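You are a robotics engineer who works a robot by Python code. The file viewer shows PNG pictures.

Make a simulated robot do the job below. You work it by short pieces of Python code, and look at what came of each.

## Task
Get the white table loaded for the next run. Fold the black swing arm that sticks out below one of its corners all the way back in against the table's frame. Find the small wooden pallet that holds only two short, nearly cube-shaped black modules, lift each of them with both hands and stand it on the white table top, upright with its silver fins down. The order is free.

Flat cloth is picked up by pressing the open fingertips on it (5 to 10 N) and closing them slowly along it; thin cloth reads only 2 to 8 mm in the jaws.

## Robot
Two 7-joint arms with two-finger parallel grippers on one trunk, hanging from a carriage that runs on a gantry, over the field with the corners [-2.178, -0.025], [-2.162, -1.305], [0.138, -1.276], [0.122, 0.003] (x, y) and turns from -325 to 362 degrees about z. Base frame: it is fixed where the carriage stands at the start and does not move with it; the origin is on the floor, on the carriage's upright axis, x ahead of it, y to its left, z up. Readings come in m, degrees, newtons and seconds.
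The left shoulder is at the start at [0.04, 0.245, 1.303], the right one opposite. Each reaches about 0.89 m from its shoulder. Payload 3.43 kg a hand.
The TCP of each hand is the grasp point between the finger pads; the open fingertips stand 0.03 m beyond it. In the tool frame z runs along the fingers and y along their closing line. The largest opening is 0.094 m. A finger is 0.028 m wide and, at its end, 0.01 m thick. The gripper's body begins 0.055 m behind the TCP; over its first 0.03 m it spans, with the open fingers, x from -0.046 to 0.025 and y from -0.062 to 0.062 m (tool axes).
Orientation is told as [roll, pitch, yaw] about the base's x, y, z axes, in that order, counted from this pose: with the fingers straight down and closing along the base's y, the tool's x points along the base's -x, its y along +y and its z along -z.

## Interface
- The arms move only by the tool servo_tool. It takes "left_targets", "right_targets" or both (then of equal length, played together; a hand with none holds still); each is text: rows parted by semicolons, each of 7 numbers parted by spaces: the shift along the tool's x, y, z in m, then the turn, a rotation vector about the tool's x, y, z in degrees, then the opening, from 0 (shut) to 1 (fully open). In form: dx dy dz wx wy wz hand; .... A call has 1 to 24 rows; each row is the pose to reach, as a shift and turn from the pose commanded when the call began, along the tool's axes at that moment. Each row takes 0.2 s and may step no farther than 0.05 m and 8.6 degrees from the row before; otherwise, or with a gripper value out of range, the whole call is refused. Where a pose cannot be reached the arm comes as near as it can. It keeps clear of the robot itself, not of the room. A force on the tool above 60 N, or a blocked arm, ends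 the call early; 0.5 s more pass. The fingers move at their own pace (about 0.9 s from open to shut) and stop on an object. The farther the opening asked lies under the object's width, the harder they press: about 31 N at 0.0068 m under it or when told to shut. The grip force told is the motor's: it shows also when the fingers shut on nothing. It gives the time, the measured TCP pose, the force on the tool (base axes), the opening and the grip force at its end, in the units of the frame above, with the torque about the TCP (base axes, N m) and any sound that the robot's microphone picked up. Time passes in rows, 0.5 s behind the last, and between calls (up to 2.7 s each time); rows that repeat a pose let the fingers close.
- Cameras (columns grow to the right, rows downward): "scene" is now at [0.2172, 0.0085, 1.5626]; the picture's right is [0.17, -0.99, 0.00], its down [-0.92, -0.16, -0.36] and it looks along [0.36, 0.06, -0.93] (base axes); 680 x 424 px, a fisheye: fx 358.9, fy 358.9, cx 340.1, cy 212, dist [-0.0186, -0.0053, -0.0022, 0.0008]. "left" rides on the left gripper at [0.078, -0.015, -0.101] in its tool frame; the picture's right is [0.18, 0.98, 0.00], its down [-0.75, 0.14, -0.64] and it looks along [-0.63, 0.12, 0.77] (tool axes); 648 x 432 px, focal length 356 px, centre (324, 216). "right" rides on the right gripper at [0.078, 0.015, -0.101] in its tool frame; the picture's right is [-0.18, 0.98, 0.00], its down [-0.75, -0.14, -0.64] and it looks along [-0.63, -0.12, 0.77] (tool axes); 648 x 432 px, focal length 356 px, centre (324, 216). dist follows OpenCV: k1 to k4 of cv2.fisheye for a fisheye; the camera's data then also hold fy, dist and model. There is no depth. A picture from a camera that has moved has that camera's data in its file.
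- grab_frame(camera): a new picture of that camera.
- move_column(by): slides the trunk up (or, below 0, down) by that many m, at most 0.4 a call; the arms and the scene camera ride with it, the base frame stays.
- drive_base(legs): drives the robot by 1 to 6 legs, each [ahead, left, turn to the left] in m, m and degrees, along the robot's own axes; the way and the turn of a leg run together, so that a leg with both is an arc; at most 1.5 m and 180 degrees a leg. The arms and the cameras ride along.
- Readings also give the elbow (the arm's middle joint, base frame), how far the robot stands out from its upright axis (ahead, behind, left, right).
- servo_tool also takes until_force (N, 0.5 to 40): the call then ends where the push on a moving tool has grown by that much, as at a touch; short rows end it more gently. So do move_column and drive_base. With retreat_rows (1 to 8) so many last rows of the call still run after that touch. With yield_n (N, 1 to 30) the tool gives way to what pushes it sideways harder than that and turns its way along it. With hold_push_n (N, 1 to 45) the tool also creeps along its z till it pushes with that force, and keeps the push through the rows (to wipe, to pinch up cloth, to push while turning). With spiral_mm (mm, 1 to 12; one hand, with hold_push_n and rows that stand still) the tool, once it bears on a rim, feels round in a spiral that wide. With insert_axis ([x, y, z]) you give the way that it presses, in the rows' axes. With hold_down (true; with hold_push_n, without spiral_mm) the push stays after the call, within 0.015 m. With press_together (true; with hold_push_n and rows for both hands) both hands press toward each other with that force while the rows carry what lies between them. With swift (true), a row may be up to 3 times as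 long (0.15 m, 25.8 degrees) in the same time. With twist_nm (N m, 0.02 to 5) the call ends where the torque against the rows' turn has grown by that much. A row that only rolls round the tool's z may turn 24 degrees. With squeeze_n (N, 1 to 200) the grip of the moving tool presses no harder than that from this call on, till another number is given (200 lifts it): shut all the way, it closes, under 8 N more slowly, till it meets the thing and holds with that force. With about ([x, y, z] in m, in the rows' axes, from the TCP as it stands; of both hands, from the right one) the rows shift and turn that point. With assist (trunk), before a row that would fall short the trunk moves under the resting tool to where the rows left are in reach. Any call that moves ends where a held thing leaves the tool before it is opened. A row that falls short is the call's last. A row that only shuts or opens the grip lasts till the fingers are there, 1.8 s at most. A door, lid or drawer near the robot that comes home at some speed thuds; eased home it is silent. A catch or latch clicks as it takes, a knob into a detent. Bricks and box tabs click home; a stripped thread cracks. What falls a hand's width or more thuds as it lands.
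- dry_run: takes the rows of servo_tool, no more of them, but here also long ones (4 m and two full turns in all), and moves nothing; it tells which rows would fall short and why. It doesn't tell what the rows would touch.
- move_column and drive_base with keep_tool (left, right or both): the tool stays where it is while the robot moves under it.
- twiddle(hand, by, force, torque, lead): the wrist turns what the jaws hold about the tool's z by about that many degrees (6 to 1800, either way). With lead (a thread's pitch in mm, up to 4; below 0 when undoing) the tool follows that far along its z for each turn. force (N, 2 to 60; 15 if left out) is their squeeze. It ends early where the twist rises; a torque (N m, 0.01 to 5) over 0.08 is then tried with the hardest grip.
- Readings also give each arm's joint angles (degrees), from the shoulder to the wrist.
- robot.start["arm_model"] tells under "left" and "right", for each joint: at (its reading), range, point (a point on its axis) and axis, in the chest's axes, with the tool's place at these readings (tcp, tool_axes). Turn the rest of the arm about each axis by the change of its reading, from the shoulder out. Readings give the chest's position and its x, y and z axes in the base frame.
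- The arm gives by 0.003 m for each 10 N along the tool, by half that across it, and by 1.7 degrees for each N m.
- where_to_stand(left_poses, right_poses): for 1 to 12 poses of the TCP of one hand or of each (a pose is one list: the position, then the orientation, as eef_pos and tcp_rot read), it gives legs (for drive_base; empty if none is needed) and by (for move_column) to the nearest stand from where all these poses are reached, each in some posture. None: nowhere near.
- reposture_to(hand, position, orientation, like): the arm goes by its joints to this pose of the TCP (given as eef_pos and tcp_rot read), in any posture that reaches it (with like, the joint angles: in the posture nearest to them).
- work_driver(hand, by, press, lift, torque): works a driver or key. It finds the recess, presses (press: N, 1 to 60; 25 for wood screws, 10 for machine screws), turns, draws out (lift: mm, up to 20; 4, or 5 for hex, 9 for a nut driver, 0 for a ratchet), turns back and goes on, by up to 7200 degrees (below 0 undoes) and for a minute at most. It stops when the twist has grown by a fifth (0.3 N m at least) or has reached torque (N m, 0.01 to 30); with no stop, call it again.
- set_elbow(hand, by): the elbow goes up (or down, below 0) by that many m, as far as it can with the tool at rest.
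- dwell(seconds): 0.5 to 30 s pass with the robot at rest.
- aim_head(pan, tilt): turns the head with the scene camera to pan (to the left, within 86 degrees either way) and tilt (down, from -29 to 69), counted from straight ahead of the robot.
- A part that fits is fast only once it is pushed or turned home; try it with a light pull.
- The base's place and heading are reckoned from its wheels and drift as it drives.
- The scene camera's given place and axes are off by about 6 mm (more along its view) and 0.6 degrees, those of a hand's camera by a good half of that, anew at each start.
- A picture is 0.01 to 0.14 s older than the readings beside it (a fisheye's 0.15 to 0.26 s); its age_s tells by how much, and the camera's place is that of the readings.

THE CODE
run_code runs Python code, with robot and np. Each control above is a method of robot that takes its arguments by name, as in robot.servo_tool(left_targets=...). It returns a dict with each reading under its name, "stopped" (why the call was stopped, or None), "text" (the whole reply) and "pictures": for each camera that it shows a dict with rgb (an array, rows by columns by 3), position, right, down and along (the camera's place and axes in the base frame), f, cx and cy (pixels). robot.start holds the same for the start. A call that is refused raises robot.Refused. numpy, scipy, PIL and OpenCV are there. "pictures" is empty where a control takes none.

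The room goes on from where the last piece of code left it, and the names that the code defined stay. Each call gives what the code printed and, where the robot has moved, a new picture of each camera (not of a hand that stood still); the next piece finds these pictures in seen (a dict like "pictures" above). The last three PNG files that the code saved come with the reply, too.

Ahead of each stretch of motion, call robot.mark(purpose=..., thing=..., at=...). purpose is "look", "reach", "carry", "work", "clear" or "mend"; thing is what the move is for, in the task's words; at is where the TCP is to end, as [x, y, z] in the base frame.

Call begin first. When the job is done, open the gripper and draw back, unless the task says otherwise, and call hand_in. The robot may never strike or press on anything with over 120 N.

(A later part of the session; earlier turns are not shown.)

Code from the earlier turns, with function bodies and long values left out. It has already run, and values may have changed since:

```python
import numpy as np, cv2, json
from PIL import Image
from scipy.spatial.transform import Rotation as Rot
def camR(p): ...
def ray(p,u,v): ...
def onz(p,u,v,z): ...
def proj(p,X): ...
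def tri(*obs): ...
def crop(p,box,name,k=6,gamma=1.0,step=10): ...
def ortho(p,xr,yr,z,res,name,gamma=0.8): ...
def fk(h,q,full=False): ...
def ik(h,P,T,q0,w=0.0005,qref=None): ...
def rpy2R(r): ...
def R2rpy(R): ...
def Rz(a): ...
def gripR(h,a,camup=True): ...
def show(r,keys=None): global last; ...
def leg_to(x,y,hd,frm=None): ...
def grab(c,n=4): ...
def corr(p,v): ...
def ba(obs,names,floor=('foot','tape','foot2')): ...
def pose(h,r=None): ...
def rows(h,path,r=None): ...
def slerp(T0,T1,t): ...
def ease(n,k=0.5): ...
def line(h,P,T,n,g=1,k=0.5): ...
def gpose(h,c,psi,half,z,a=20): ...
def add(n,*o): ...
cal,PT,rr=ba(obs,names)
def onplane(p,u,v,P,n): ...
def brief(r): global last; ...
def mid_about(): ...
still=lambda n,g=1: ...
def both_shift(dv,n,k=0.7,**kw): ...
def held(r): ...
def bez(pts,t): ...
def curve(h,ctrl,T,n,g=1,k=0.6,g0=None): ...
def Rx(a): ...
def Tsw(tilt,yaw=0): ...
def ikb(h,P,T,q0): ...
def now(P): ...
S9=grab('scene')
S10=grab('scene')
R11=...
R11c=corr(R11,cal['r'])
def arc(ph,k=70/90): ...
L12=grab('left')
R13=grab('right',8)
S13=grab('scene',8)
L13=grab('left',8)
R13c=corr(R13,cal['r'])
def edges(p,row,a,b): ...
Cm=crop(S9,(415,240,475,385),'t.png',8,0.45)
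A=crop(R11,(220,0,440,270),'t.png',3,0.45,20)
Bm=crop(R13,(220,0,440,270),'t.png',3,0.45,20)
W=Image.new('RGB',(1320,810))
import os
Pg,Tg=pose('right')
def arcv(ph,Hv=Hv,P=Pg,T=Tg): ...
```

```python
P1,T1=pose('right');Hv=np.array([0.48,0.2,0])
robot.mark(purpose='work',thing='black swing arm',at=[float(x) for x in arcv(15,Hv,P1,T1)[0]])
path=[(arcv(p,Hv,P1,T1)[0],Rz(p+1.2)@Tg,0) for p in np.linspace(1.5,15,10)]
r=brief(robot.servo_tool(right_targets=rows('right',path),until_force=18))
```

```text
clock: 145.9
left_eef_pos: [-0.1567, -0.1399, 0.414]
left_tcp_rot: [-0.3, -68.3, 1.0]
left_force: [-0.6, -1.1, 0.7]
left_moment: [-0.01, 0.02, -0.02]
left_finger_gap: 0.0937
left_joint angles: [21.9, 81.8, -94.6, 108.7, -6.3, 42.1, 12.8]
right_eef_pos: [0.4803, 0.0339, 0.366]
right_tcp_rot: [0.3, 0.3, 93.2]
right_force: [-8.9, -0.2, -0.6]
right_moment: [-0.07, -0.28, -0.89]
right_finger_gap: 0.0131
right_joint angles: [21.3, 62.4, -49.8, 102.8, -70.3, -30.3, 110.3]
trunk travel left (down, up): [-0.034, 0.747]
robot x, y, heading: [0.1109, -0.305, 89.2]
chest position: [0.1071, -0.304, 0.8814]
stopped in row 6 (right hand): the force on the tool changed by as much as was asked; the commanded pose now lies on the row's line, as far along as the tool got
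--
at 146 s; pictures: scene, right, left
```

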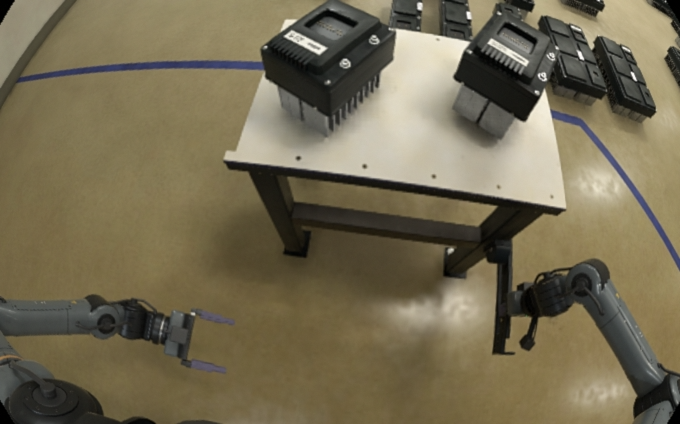

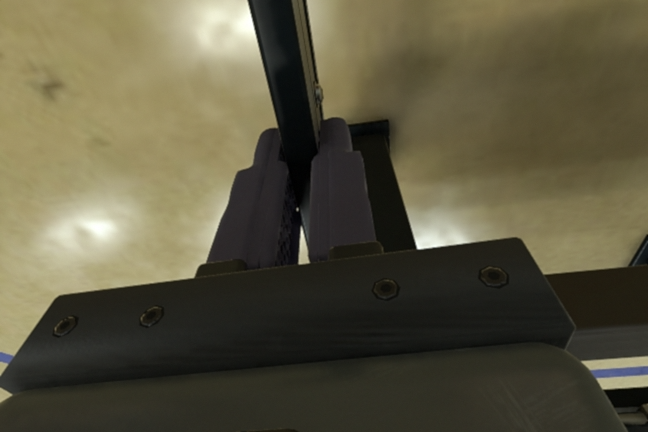

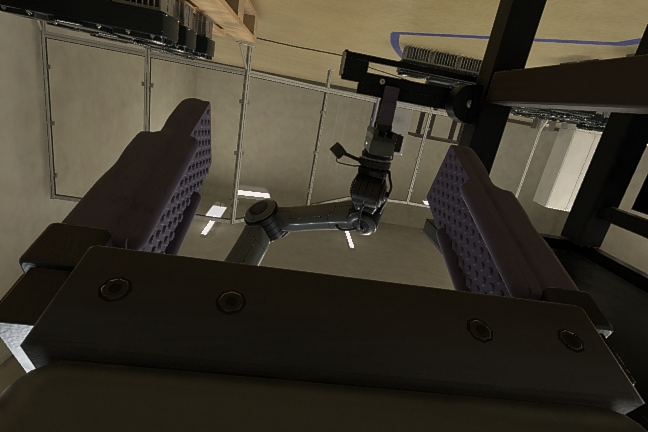

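```python
H=np.array([0.479,0.187,0.339])
path=[]
for i,p in enumerate([0,1,2,3,4,5,6,7.5,9,10.5,12,14,16,18,20]):
    P,T,g=arc(-p,0.3);path.append((P+[-0.003,0,0],Rz(-1.3)@T,0))
robot.mark(purpose='work',thing='black swing arm',at=[float(x) for x in path[-1][0]])
r=brief(robot.servo_tool(right_targets=rows('right',path),until_force=35,squeeze_n=200))
print(r['right_grip_force'])
L12=grab('left');crop(L12,(300,0,560,220),'a.png',5,0.5)
```

```text
clock: 149.4
left_eef_pos: [-0.1561, -0.1412, 0.4136]
left_tcp_rot: [-0.3, -68.3, 0.8]
left_force: [0.0, -0.5, 0.3]
left_moment: [-0.03, 0.01, 0.03]
left_finger_gap: 0.0937
left_joint angles: [21.9, 81.7, -94.6, 108.5, -6.2, 42.1, 12.7]
right_eef_pos: [0.4806, 0.0448, 0.4185]
right_tcp_rot: [0.1, 6.2, 90.7]
right_force: [-1.3, 2.2, -27.4]
right_moment: [-0.24, 0.34, 0.13]
right_finger_gap: 0.0121
right_joint angles: [40.0, 63.4, -63.0, 103.9, -81.4, -21.0, 123.1]
trunk travel left (down, up): [-0.034, 0.747]
robot x, y, heading: [0.1108, -0.305, 89.2]
chest position: [0.1082, -0.3045, 0.8819]
--
31.2
at 149 s; pictures: scene, right, a.png
```

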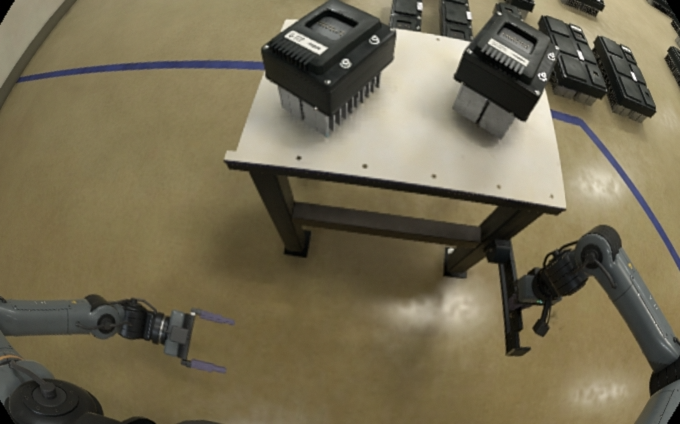

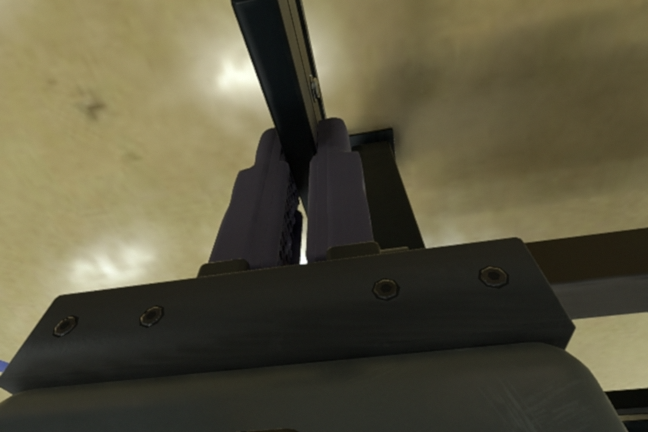

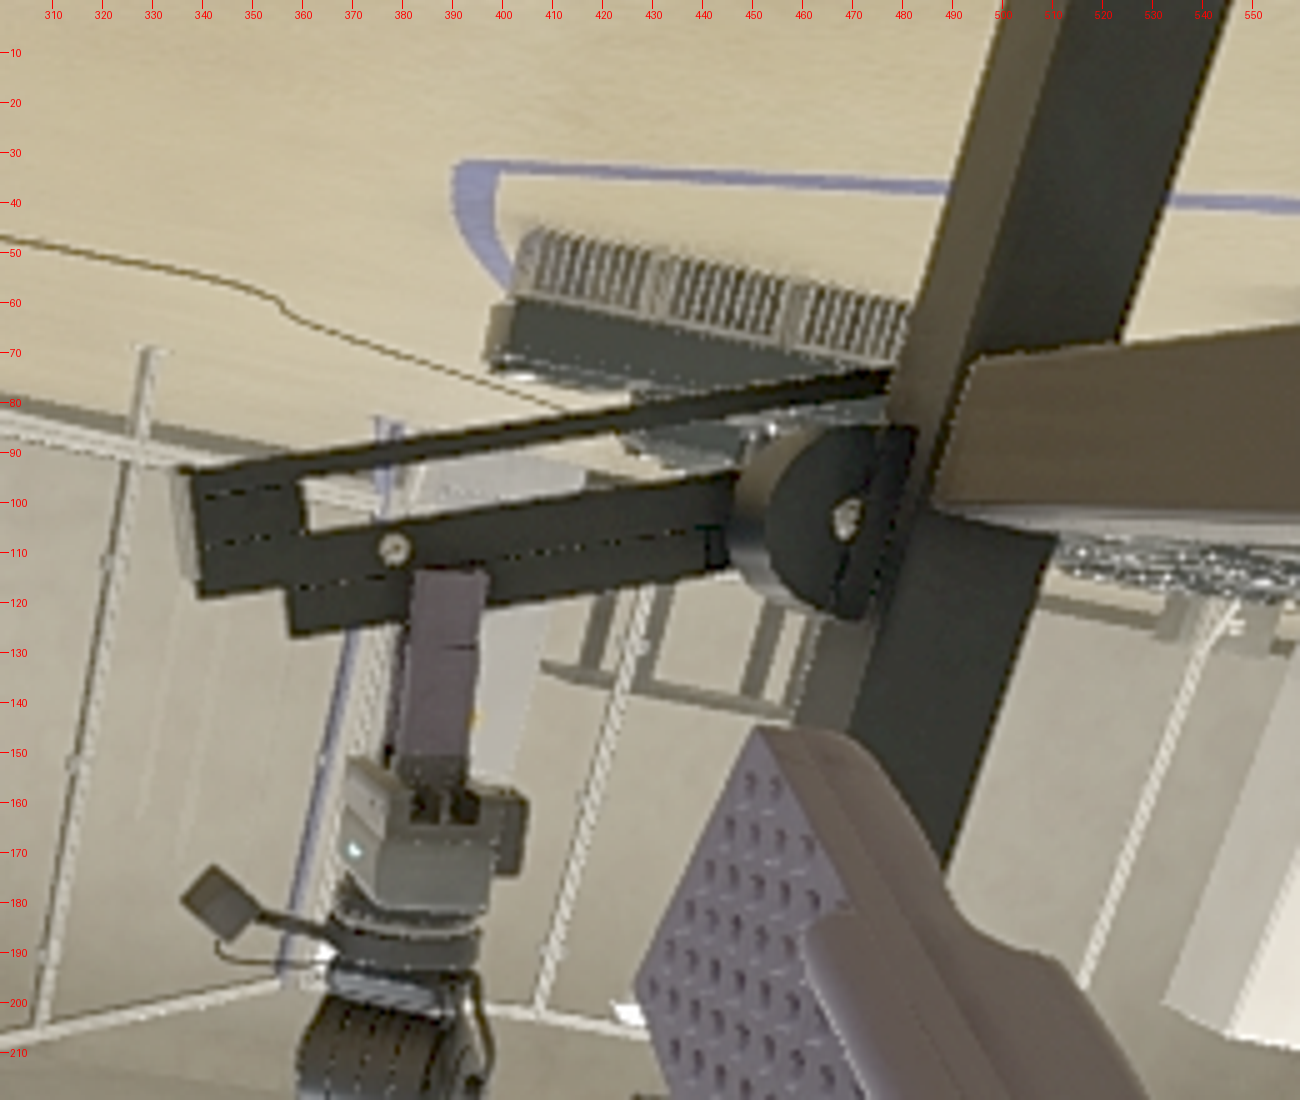

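```python
L12c=corr(L12,cal['l']);px=lambda p,u,v:onplane(p,u,v,np.array([0.476,0,0]),np.array([1.,0,0]))
a,b=px(L12c,338,93),px(L12c,477,73);print(a,b,np.degrees(np.arctan2(a[2]-b[2],b[1]-a[1])))
print(px(L12c,339,119.5),px(L12c,357.5,127),px(L12c,378.3,109.2))
robot.mark(purpose='clear',thing='black swing arm',at=[0.481,0.044,0.415])
r=brief(robot.servo_tool(right_targets='0.001 0 0.005 0 0 0 0; 0.001 0 0.005 0 0 0 0.36'))
L14=grab('left');crop(L14,(300,0,560,220),'a.png',5,0.5)
```

```text
[ 0.476  -0.0697  0.364 ] [0.476  0.2035 0.2761] 17.841574553516402
[ 0.476  -0.058   0.4144] [ 0.476  -0.0169  0.4226] [0.476  0.0184 0.3803]
clock: 150.6
left_eef_pos: [-0.1534, -0.1387, 0.4134]
left_tcp_rot: [-0.3, -68.5, 0.9]
left_force: [-0.5, -0.5, -0.4]
left_moment: [0.03, 0.03, 0.01]
left_finger_gap: 0.0937
left_joint angles: [21.9, 81.8, -94.6, 108.7, -6.3, 42.1, 12.8]
right_eef_pos: [0.4836, 0.044, 0.4141]
right_tcp_rot: [0.1, 5.5, 90.7]
right_force: [-0.4, 0.0, -0.3]
right_moment: [-0.02, 0.04, -0.02]
right_finger_gap: 0.0338
right_joint angles: [42.5, 64.3, -67.2, 104.2, -78.4, -20.4, 122.9]
trunk travel left (down, up): [-0.034, 0.747]
robot x, y, heading: [0.1108, -0.305, 89.2]
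chest position: [0.11, -0.3046, 0.8796]
--
at 151 s; pictures: scene, right, a.png
```

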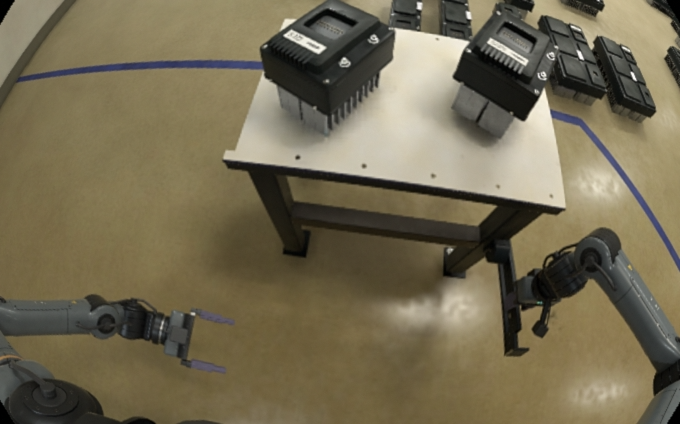

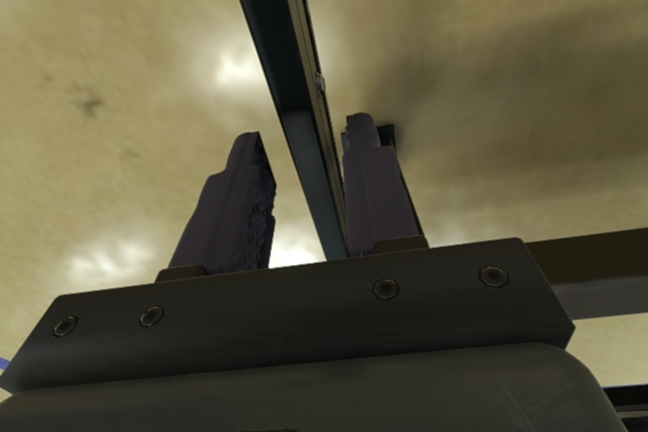

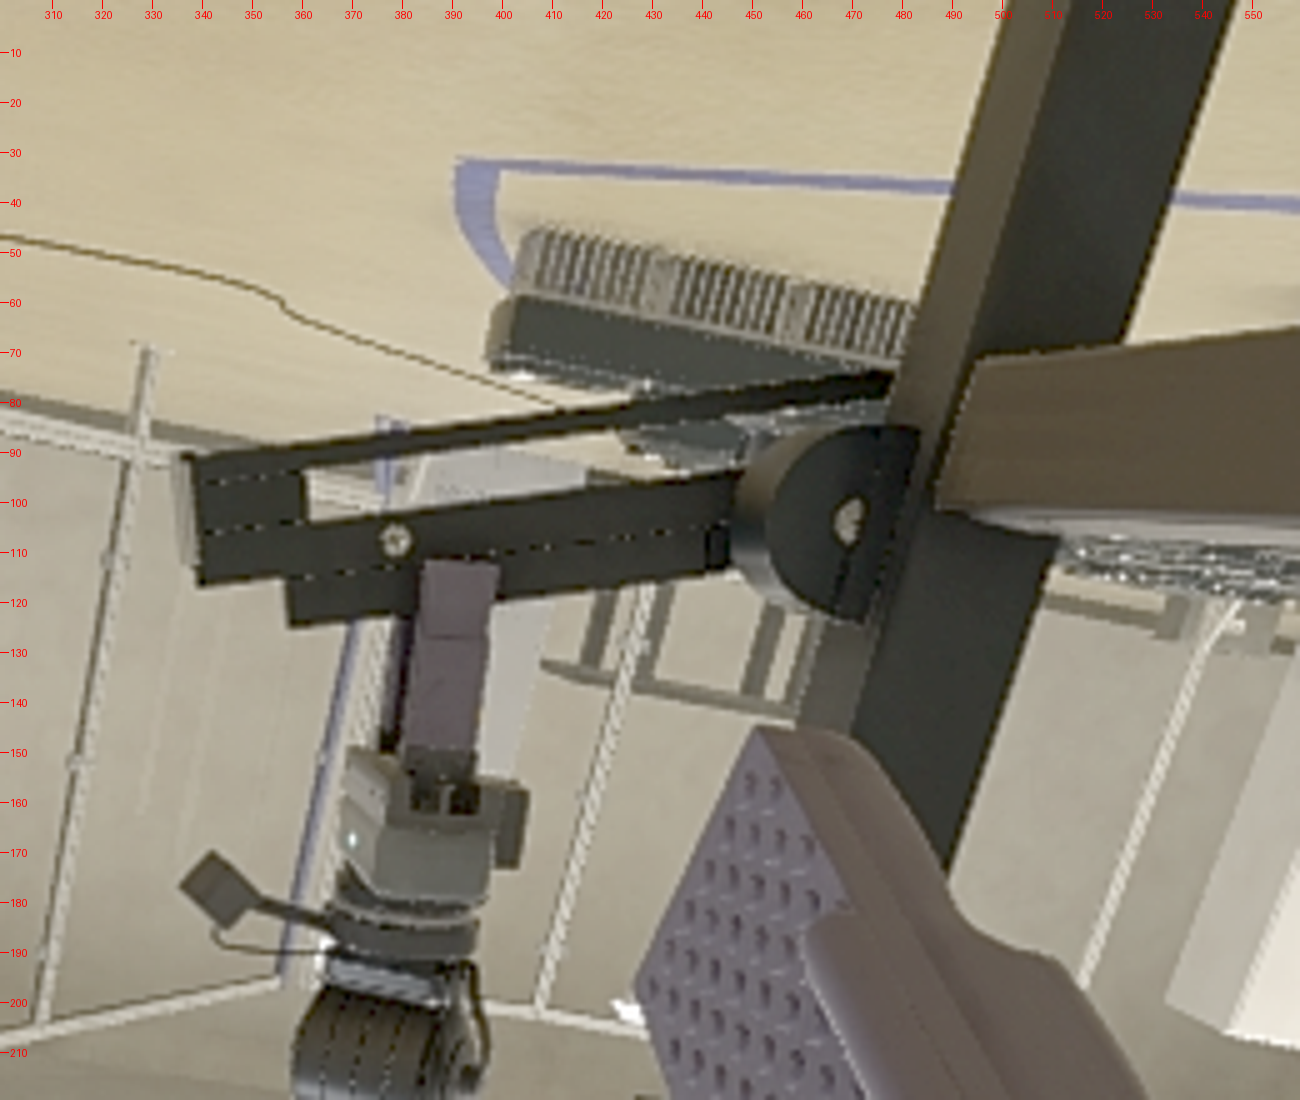

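```python
from scipy.interpolate import CubicSpline
P0,T0=pose('right');tip0=P0+0.03*T0[:,2]
wp=np.array([tip0,[0.482,0.035,0.425],[0.482,-0.01,0.456],[0.482,-0.07,0.446],[0.482,-0.102,0.40],[0.482,-0.098,0.348],[0.482,-0.076,0.329],[0.482,-0.044,0.328]])
sL=np.r_[0,np.cumsum(np.linalg.norm(np.diff(wp,axis=0),axis=1))];cs=CubicSpline(sL/sL[-1],wp)
Tp=Tsw(88,0.7);path=[]
for t in ease(18,0.5):
    T=slerp(T0,Tp,np.clip((t-0.03)/0.87,0,1));path.append((cs(t)-0.03*T[:,2],T,0.36 if t<0.3 else max(0,0.36*(1-(t-0.3)/0.3))))
print(max(np.degrees(Rot.from_matrix(a[1].T@b[1]).magnitude()) for a,b in zip(path,path[1:])))
d=robot.dry_run(right_targets=rows('right',path))['text'];print(d)
if 'every row' in d:
    robot.mark(purpose='reach',thing='black swing arm',at=[float(x) for x in path[-1][0]])
    r=brief(robot.servo_tool(right_targets=rows('right',path)))
    L15=grab('left');crop(L15,(240,0,520,220),'a.png',5,0.5)
```

```text
7.4448576586172495
every row is in reach
clock: 154.8
left_eef_pos: [-0.1531, -0.1385, 0.4137]
left_tcp_rot: [-0.3, -68.5, 0.9]
left_force: [-0.3, 0.3, 0.2]
left_moment: [0.0, -0.01, 0.0]
left_finger_gap: 0.0937
left_joint angles: [21.9, 81.8, -94.6, 108.6, -6.2, 42.1, 12.8]
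right_eef_pos: [0.4819, -0.0734, 0.3295]
right_tcp_rot: [-7.4, -87.8, 98.4]
right_force: [0.5, 0.1, 0.7]
right_moment: [0.02, -0.02, -0.02]
right_finger_gap: 0.0
right_joint angles: [-25.9, 39.3, -54.5, 72.8, 75.3, 24.5, 58.7]
trunk travel left (down, up): [-0.034, 0.747]
robot x, y, heading: [0.1108, -0.305, 89.2]
chest position: [0.1109, -0.3039, 0.8815]
--
at 155 s; pictures: scene, right, a.png
```

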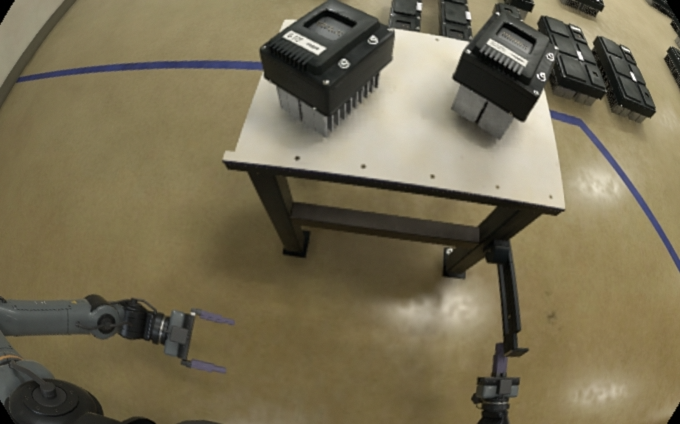

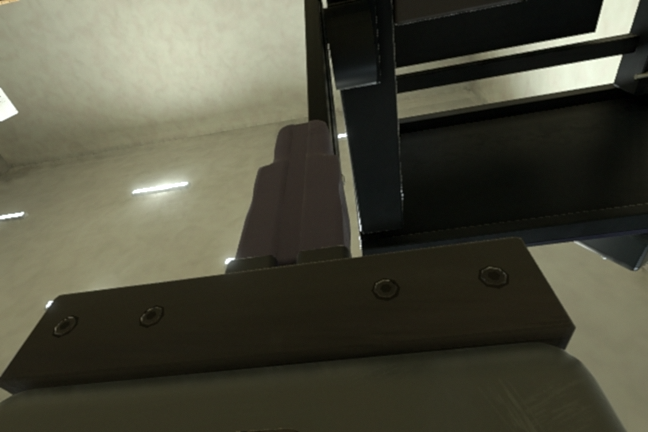

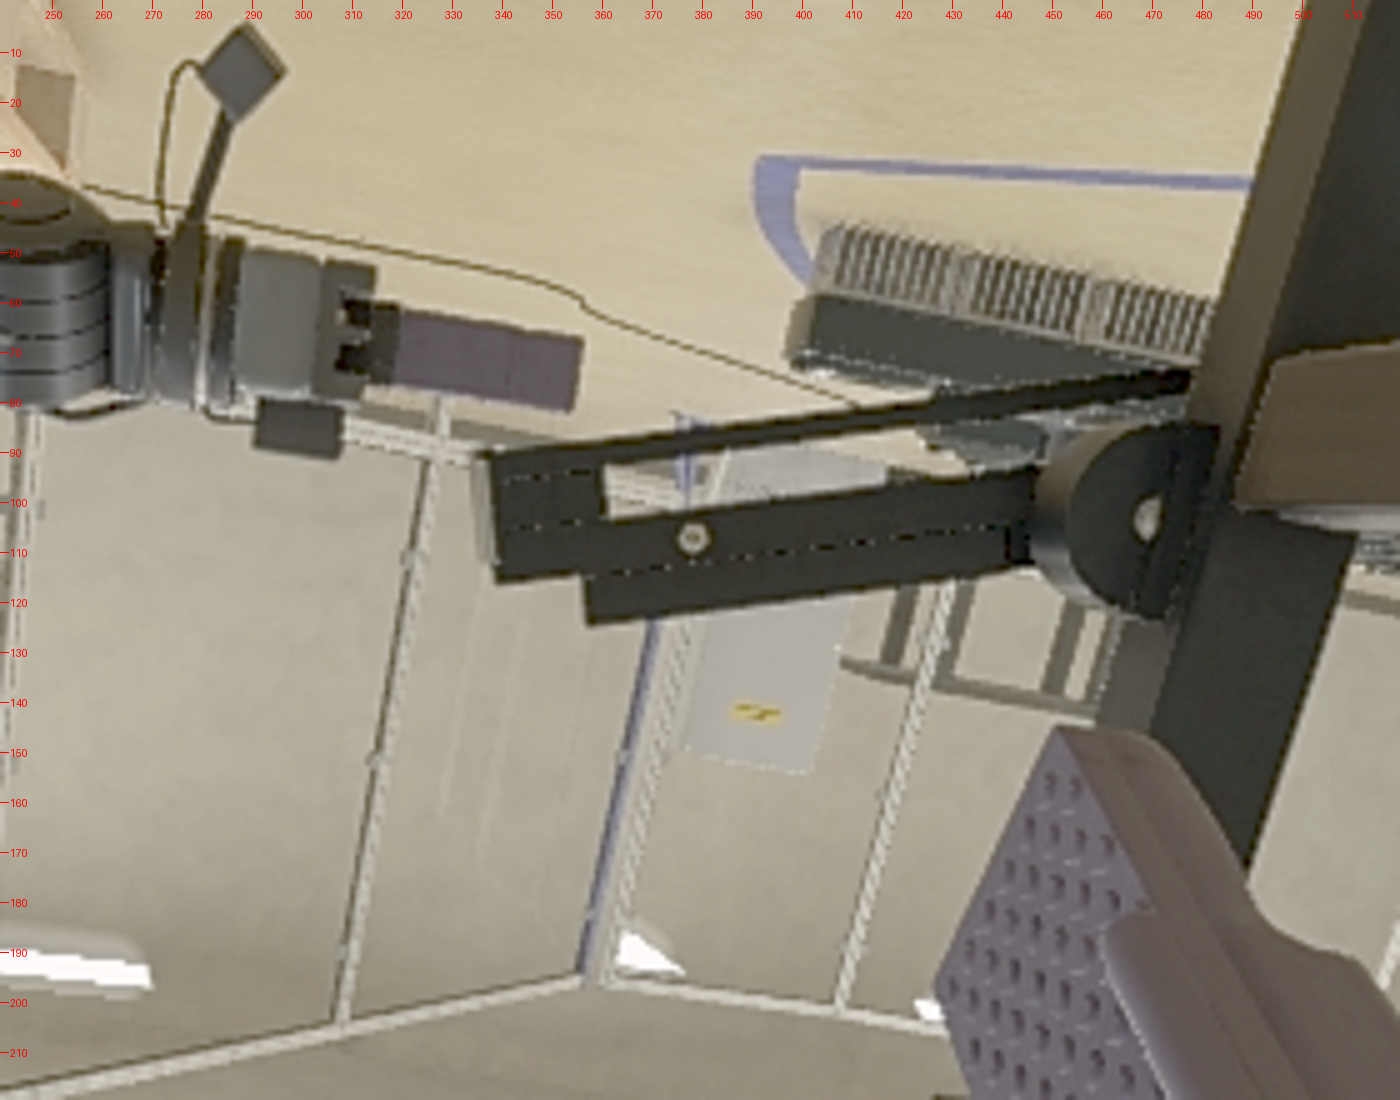

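```python
R15c=corr(seen['right'],cal['r']);nn=Rx(-16.9)@[0,0,1]
print([onplane(R15c,*uv,H-0.057*nn,nn) for uv in[(308.5,118),(328,118)]])
def push(ph):
    C=H+Rx(-ph)@[0,-0.226,-0.057];C[0]=0.4798+0.0122*(0.034-C[1])
    return C+0.014*Tp[:,0]-0.03*Tp[:,2],Tp,0
path=[push(p) for p in np.linspace(17,78,22)]
d=robot.dry_run(right_targets=rows('right',path))['text'];print(d)
if 'every row' in d:
    robot.mark(purpose='work',thing='black swing arm',at=[float(x) for x in push(90)[0]])
    r=brief(robot.servo_tool(right_targets=rows('right',path),until_force=32))
    L16=grab('left');crop(L16,(300,40,560,280),'a.png',5,0.5)
```

```text
[array([0.4865, 0.0121, 0.3326]), array([0.4757, 0.0093, 0.3334])]
every row is in reach
clock: 165.4
left_eef_pos: [-0.1531, -0.144, 0.4135]
left_tcp_rot: [-0.5, -68.4, 1.1]
left_force: [-0.5, 0.2, -0.1]
left_moment: [0.01, 0.01, 0.02]
left_finger_gap: 0.0937
left_joint angles: [21.9, 81.7, -94.6, 108.5, -6.2, 42.1, 12.7]
right_eef_pos: [0.48, 0.0466, 0.534]
right_tcp_rot: [7.9, -87.5, 82.9]
right_force: [-0.4, -9.7, -4.4]
right_moment: [-0.04, 0.04, 0.0]
right_finger_gap: 0.0
right_joint angles: [-35.1, 64.8, -36.0, 121.4, 62.0, 0.4, 40.2]
trunk travel left (down, up): [-0.034, 0.747]
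robot x, y, heading: [0.1108, -0.305, 89.2]
chest position: [0.1107, -0.3063, 0.8818]
--
at 165 s; pictures: scene, right, left, a.png
```

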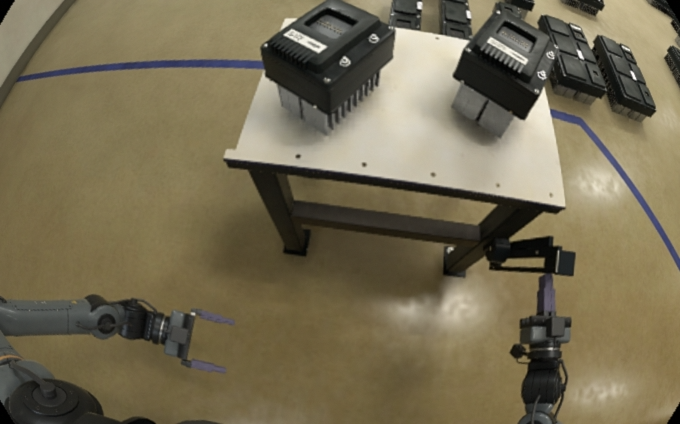

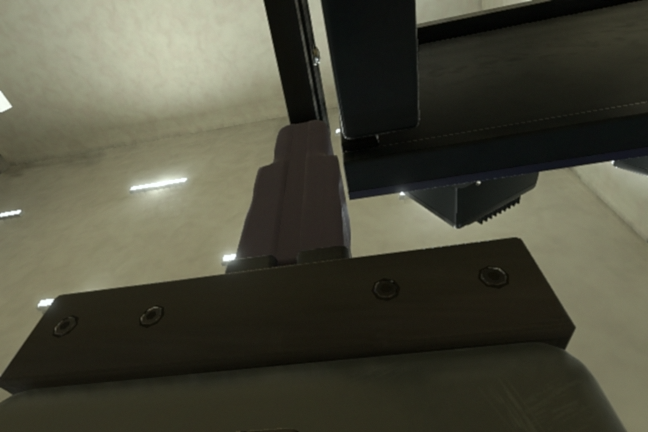

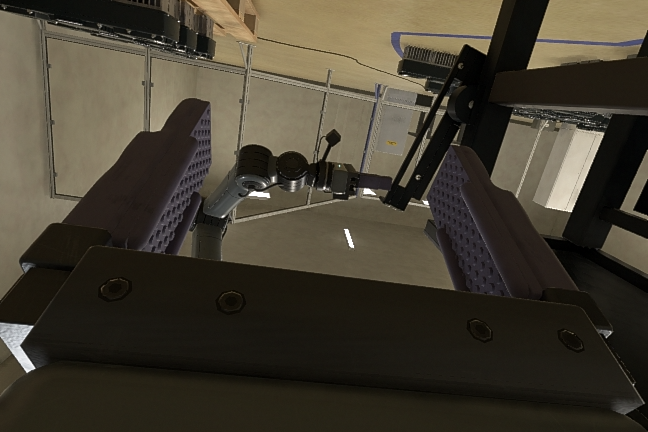

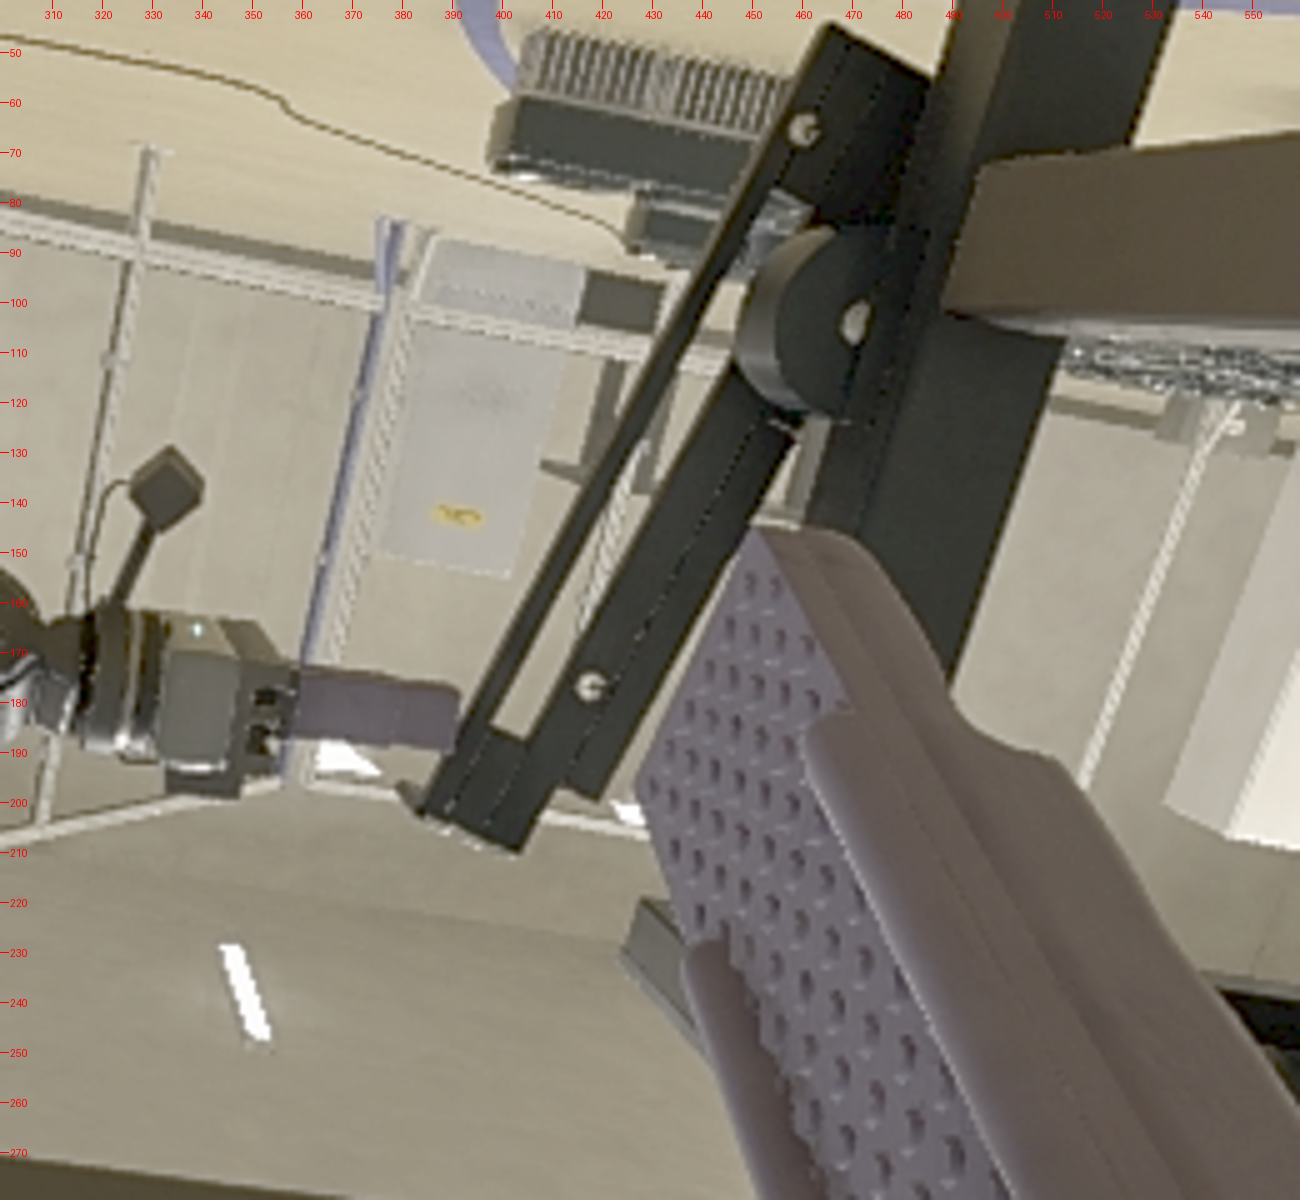

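```python
P1,T1=pose('right');off=P1-push(78)[0];print(off)
path=[(push(p)[0]+off,T1,0) for p in np.linspace(79,102,24)]
robot.mark(purpose='work',thing='black swing arm',at=[float(x) for x in push(90)[0]])
r=brief(robot.servo_tool(right_targets=rows('right',path),until_force=14))
L17=grab('left');crop(L17,(330,30,590,270),'a.png',5,0.5)
S17=grab('scene');crop(S17,(440,170,620,300),'b.png',7,0.5)
P,T=pose('right');C=P+0.03*T[:,2]-0.014*T[:,0]-H;print(np.degrees(np.arctan2(C[2],-C[1])+np.arcsin(0.057/np.hypot(C[1],C[2]))))
```

```text
[ 0.0004 -0.0072 -0.0013]
clock: 169.1
left_eef_pos: [-0.1527, -0.1423, 0.4124]
left_tcp_rot: [-0.6, -68.5, 1.2]
left_force: [-0.2, -0.1, 0.2]
left_moment: [-0.01, 0.01, -0.02]
left_finger_gap: 0.0937
left_joint angles: [21.9, 81.7, -94.6, 108.5, -6.2, 42.1, 12.7]
right_eef_pos: [0.4794, 0.0985, 0.5546]
right_tcp_rot: [15.4, -88.3, 75.4]
right_force: [0.6, -11.0, 1.1]
right_moment: [0.16, 0.02, -0.01]
right_finger_gap: 0.0
right_joint angles: [-27.1, 64.9, -34.5, 121.1, 55.9, -5.6, 41.5]
trunk travel left (down, up): [-0.035, 0.746]
robot x, y, heading: [0.1108, -0.305, 89.2]
chest position: [0.1111, -0.3068, 0.8818]
heard: click
stopped in row 16 (right hand): the force on the tool changed by as much as was asked; the commanded pose now lies on the row's line, as far along as the tool got
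--
89.72129502436037
at 169 s; pictures: scene, right, a.png, b.png
```

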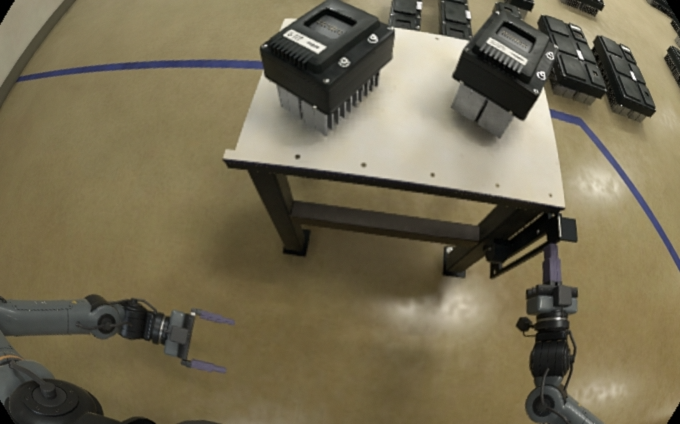

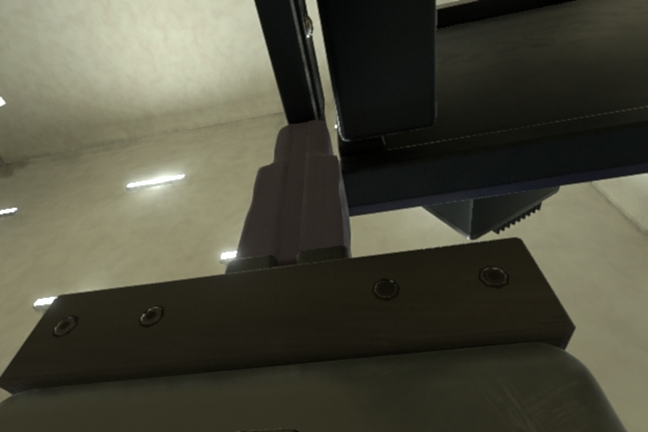

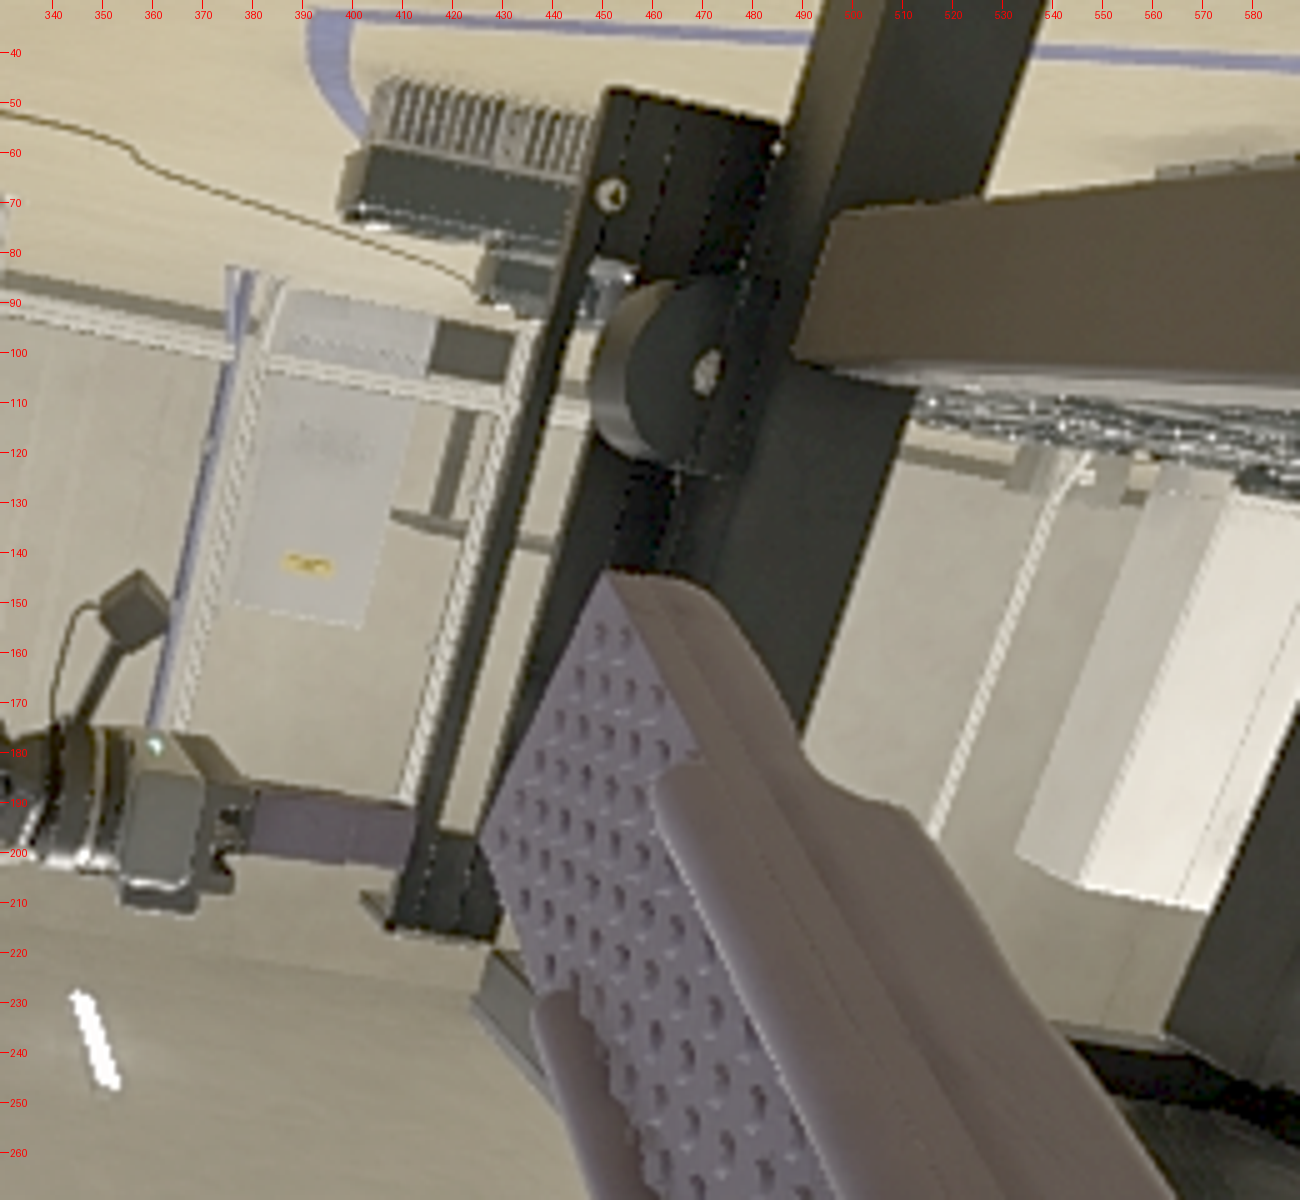

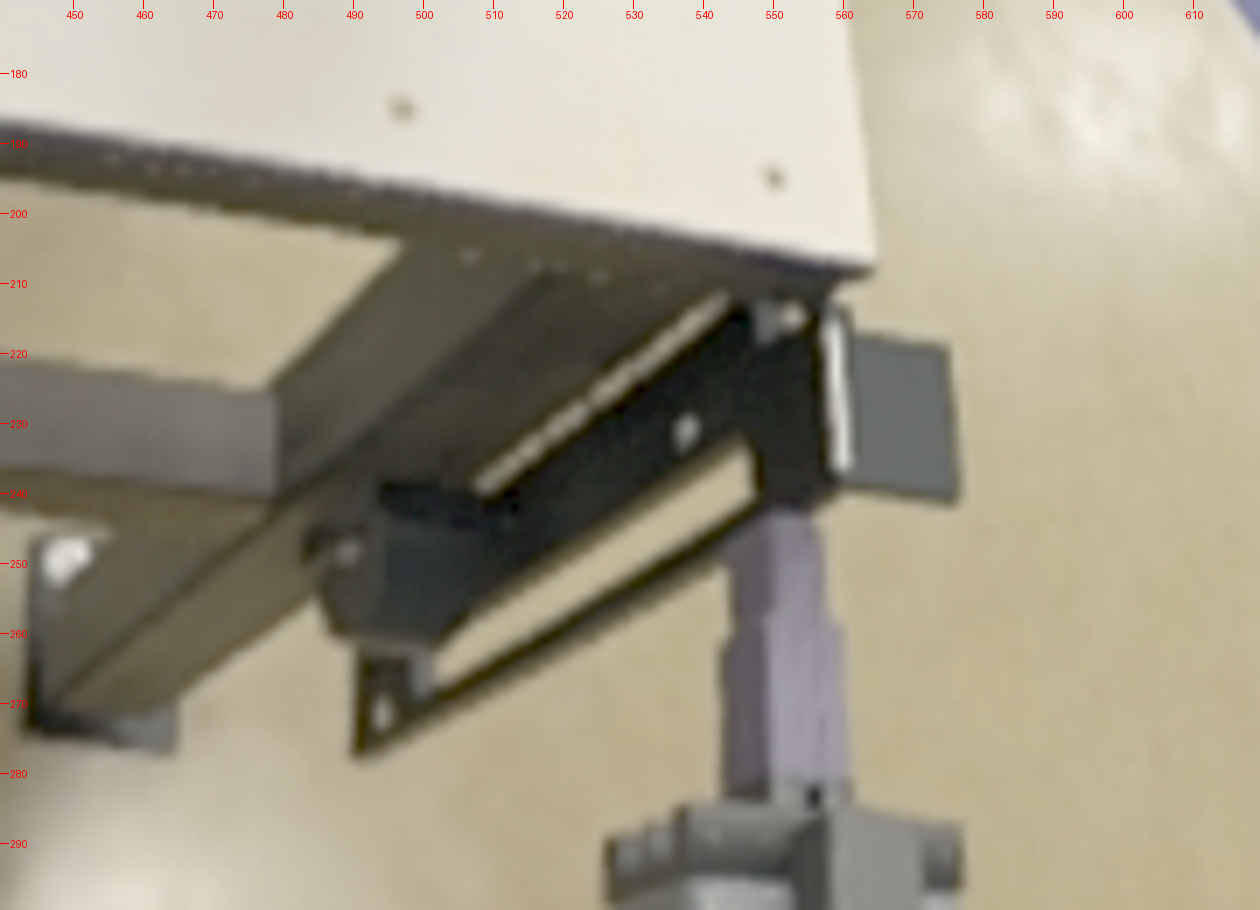

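```python
P1,T1=pose('right');Pe=P1+[0,-0.13,-0.04]
path=curve('right',[P1+[0,-0.06,0],Pe],T1,7,k=0.8)
path=[(P,T,g) for (P,T,_),g in zip(path,[0,0,0.3,0.6,0.9,1,1])]
robot.mark(purpose='clear',thing='black swing arm',at=[float(x) for x in Pe])
r=brief(robot.servo_tool(right_targets=rows('right',path)))
L18=grab('left');crop(L18,(330,30,590,270),'a.png',5,0.5)
S18=grab('scene');crop(S18,(200,0,620,300),'b.png',3,0.7,20)
L18c=corr(L18,cal['l']);pts=[]
for row in list(range(165,205,4)):
    g=L18['rgb'][row,395:430].astype(float).mean(1);i=np.argmax(g<25);pts.append(px(L18c,395+i-.5,row))
print(np.array(pts)); print(px(L18c,450,46.5))
```

```text
clock: 171.0
left_eef_pos: [-0.1527, -0.1393, 0.4139]
left_tcp_rot: [-0.3, -68.5, 1.0]
left_force: [0.3, 0.4, 0.6]
left_moment: [-0.02, -0.01, -0.01]
left_finger_gap: 0.0937
left_joint angles: [21.9, 81.7, -94.6, 108.5, -6.2, 42.1, 12.7]
right_eef_pos: [0.4804, -0.0253, 0.5119]
right_tcp_rot: [8.9, -87.8, 81.6]
right_force: [-0.5, -0.3, 0.4]
right_moment: [0.06, 0.03, -0.02]
right_finger_gap: 0.0938
right_joint angles: [-44.1, 63.5, -39.7, 120.3, 70.5, 9.8, 39.7]
trunk travel left (down, up): [-0.035, 0.746]
robot x, y, heading: [0.1108, -0.305, 89.2]
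chest position: [0.1109, -0.304, 0.8812]
--
[[0.476  0.1335 0.4797]
 [0.476  0.1336 0.4886]
 [0.476  0.1337 0.4975]
 [0.476  0.1338 0.5066]
 [0.476  0.1339 0.5157]
 [0.476  0.1341 0.5248]
 [0.476  0.1342 0.534 ]
 [0.476  0.132  0.5437]
 [0.476  0.1321 0.5531]
 [0.476  0.1322 0.5625]]
[0.476  0.1344 0.2412]
at 171 s; pictures: scene, right, left, a.png, b.png
```

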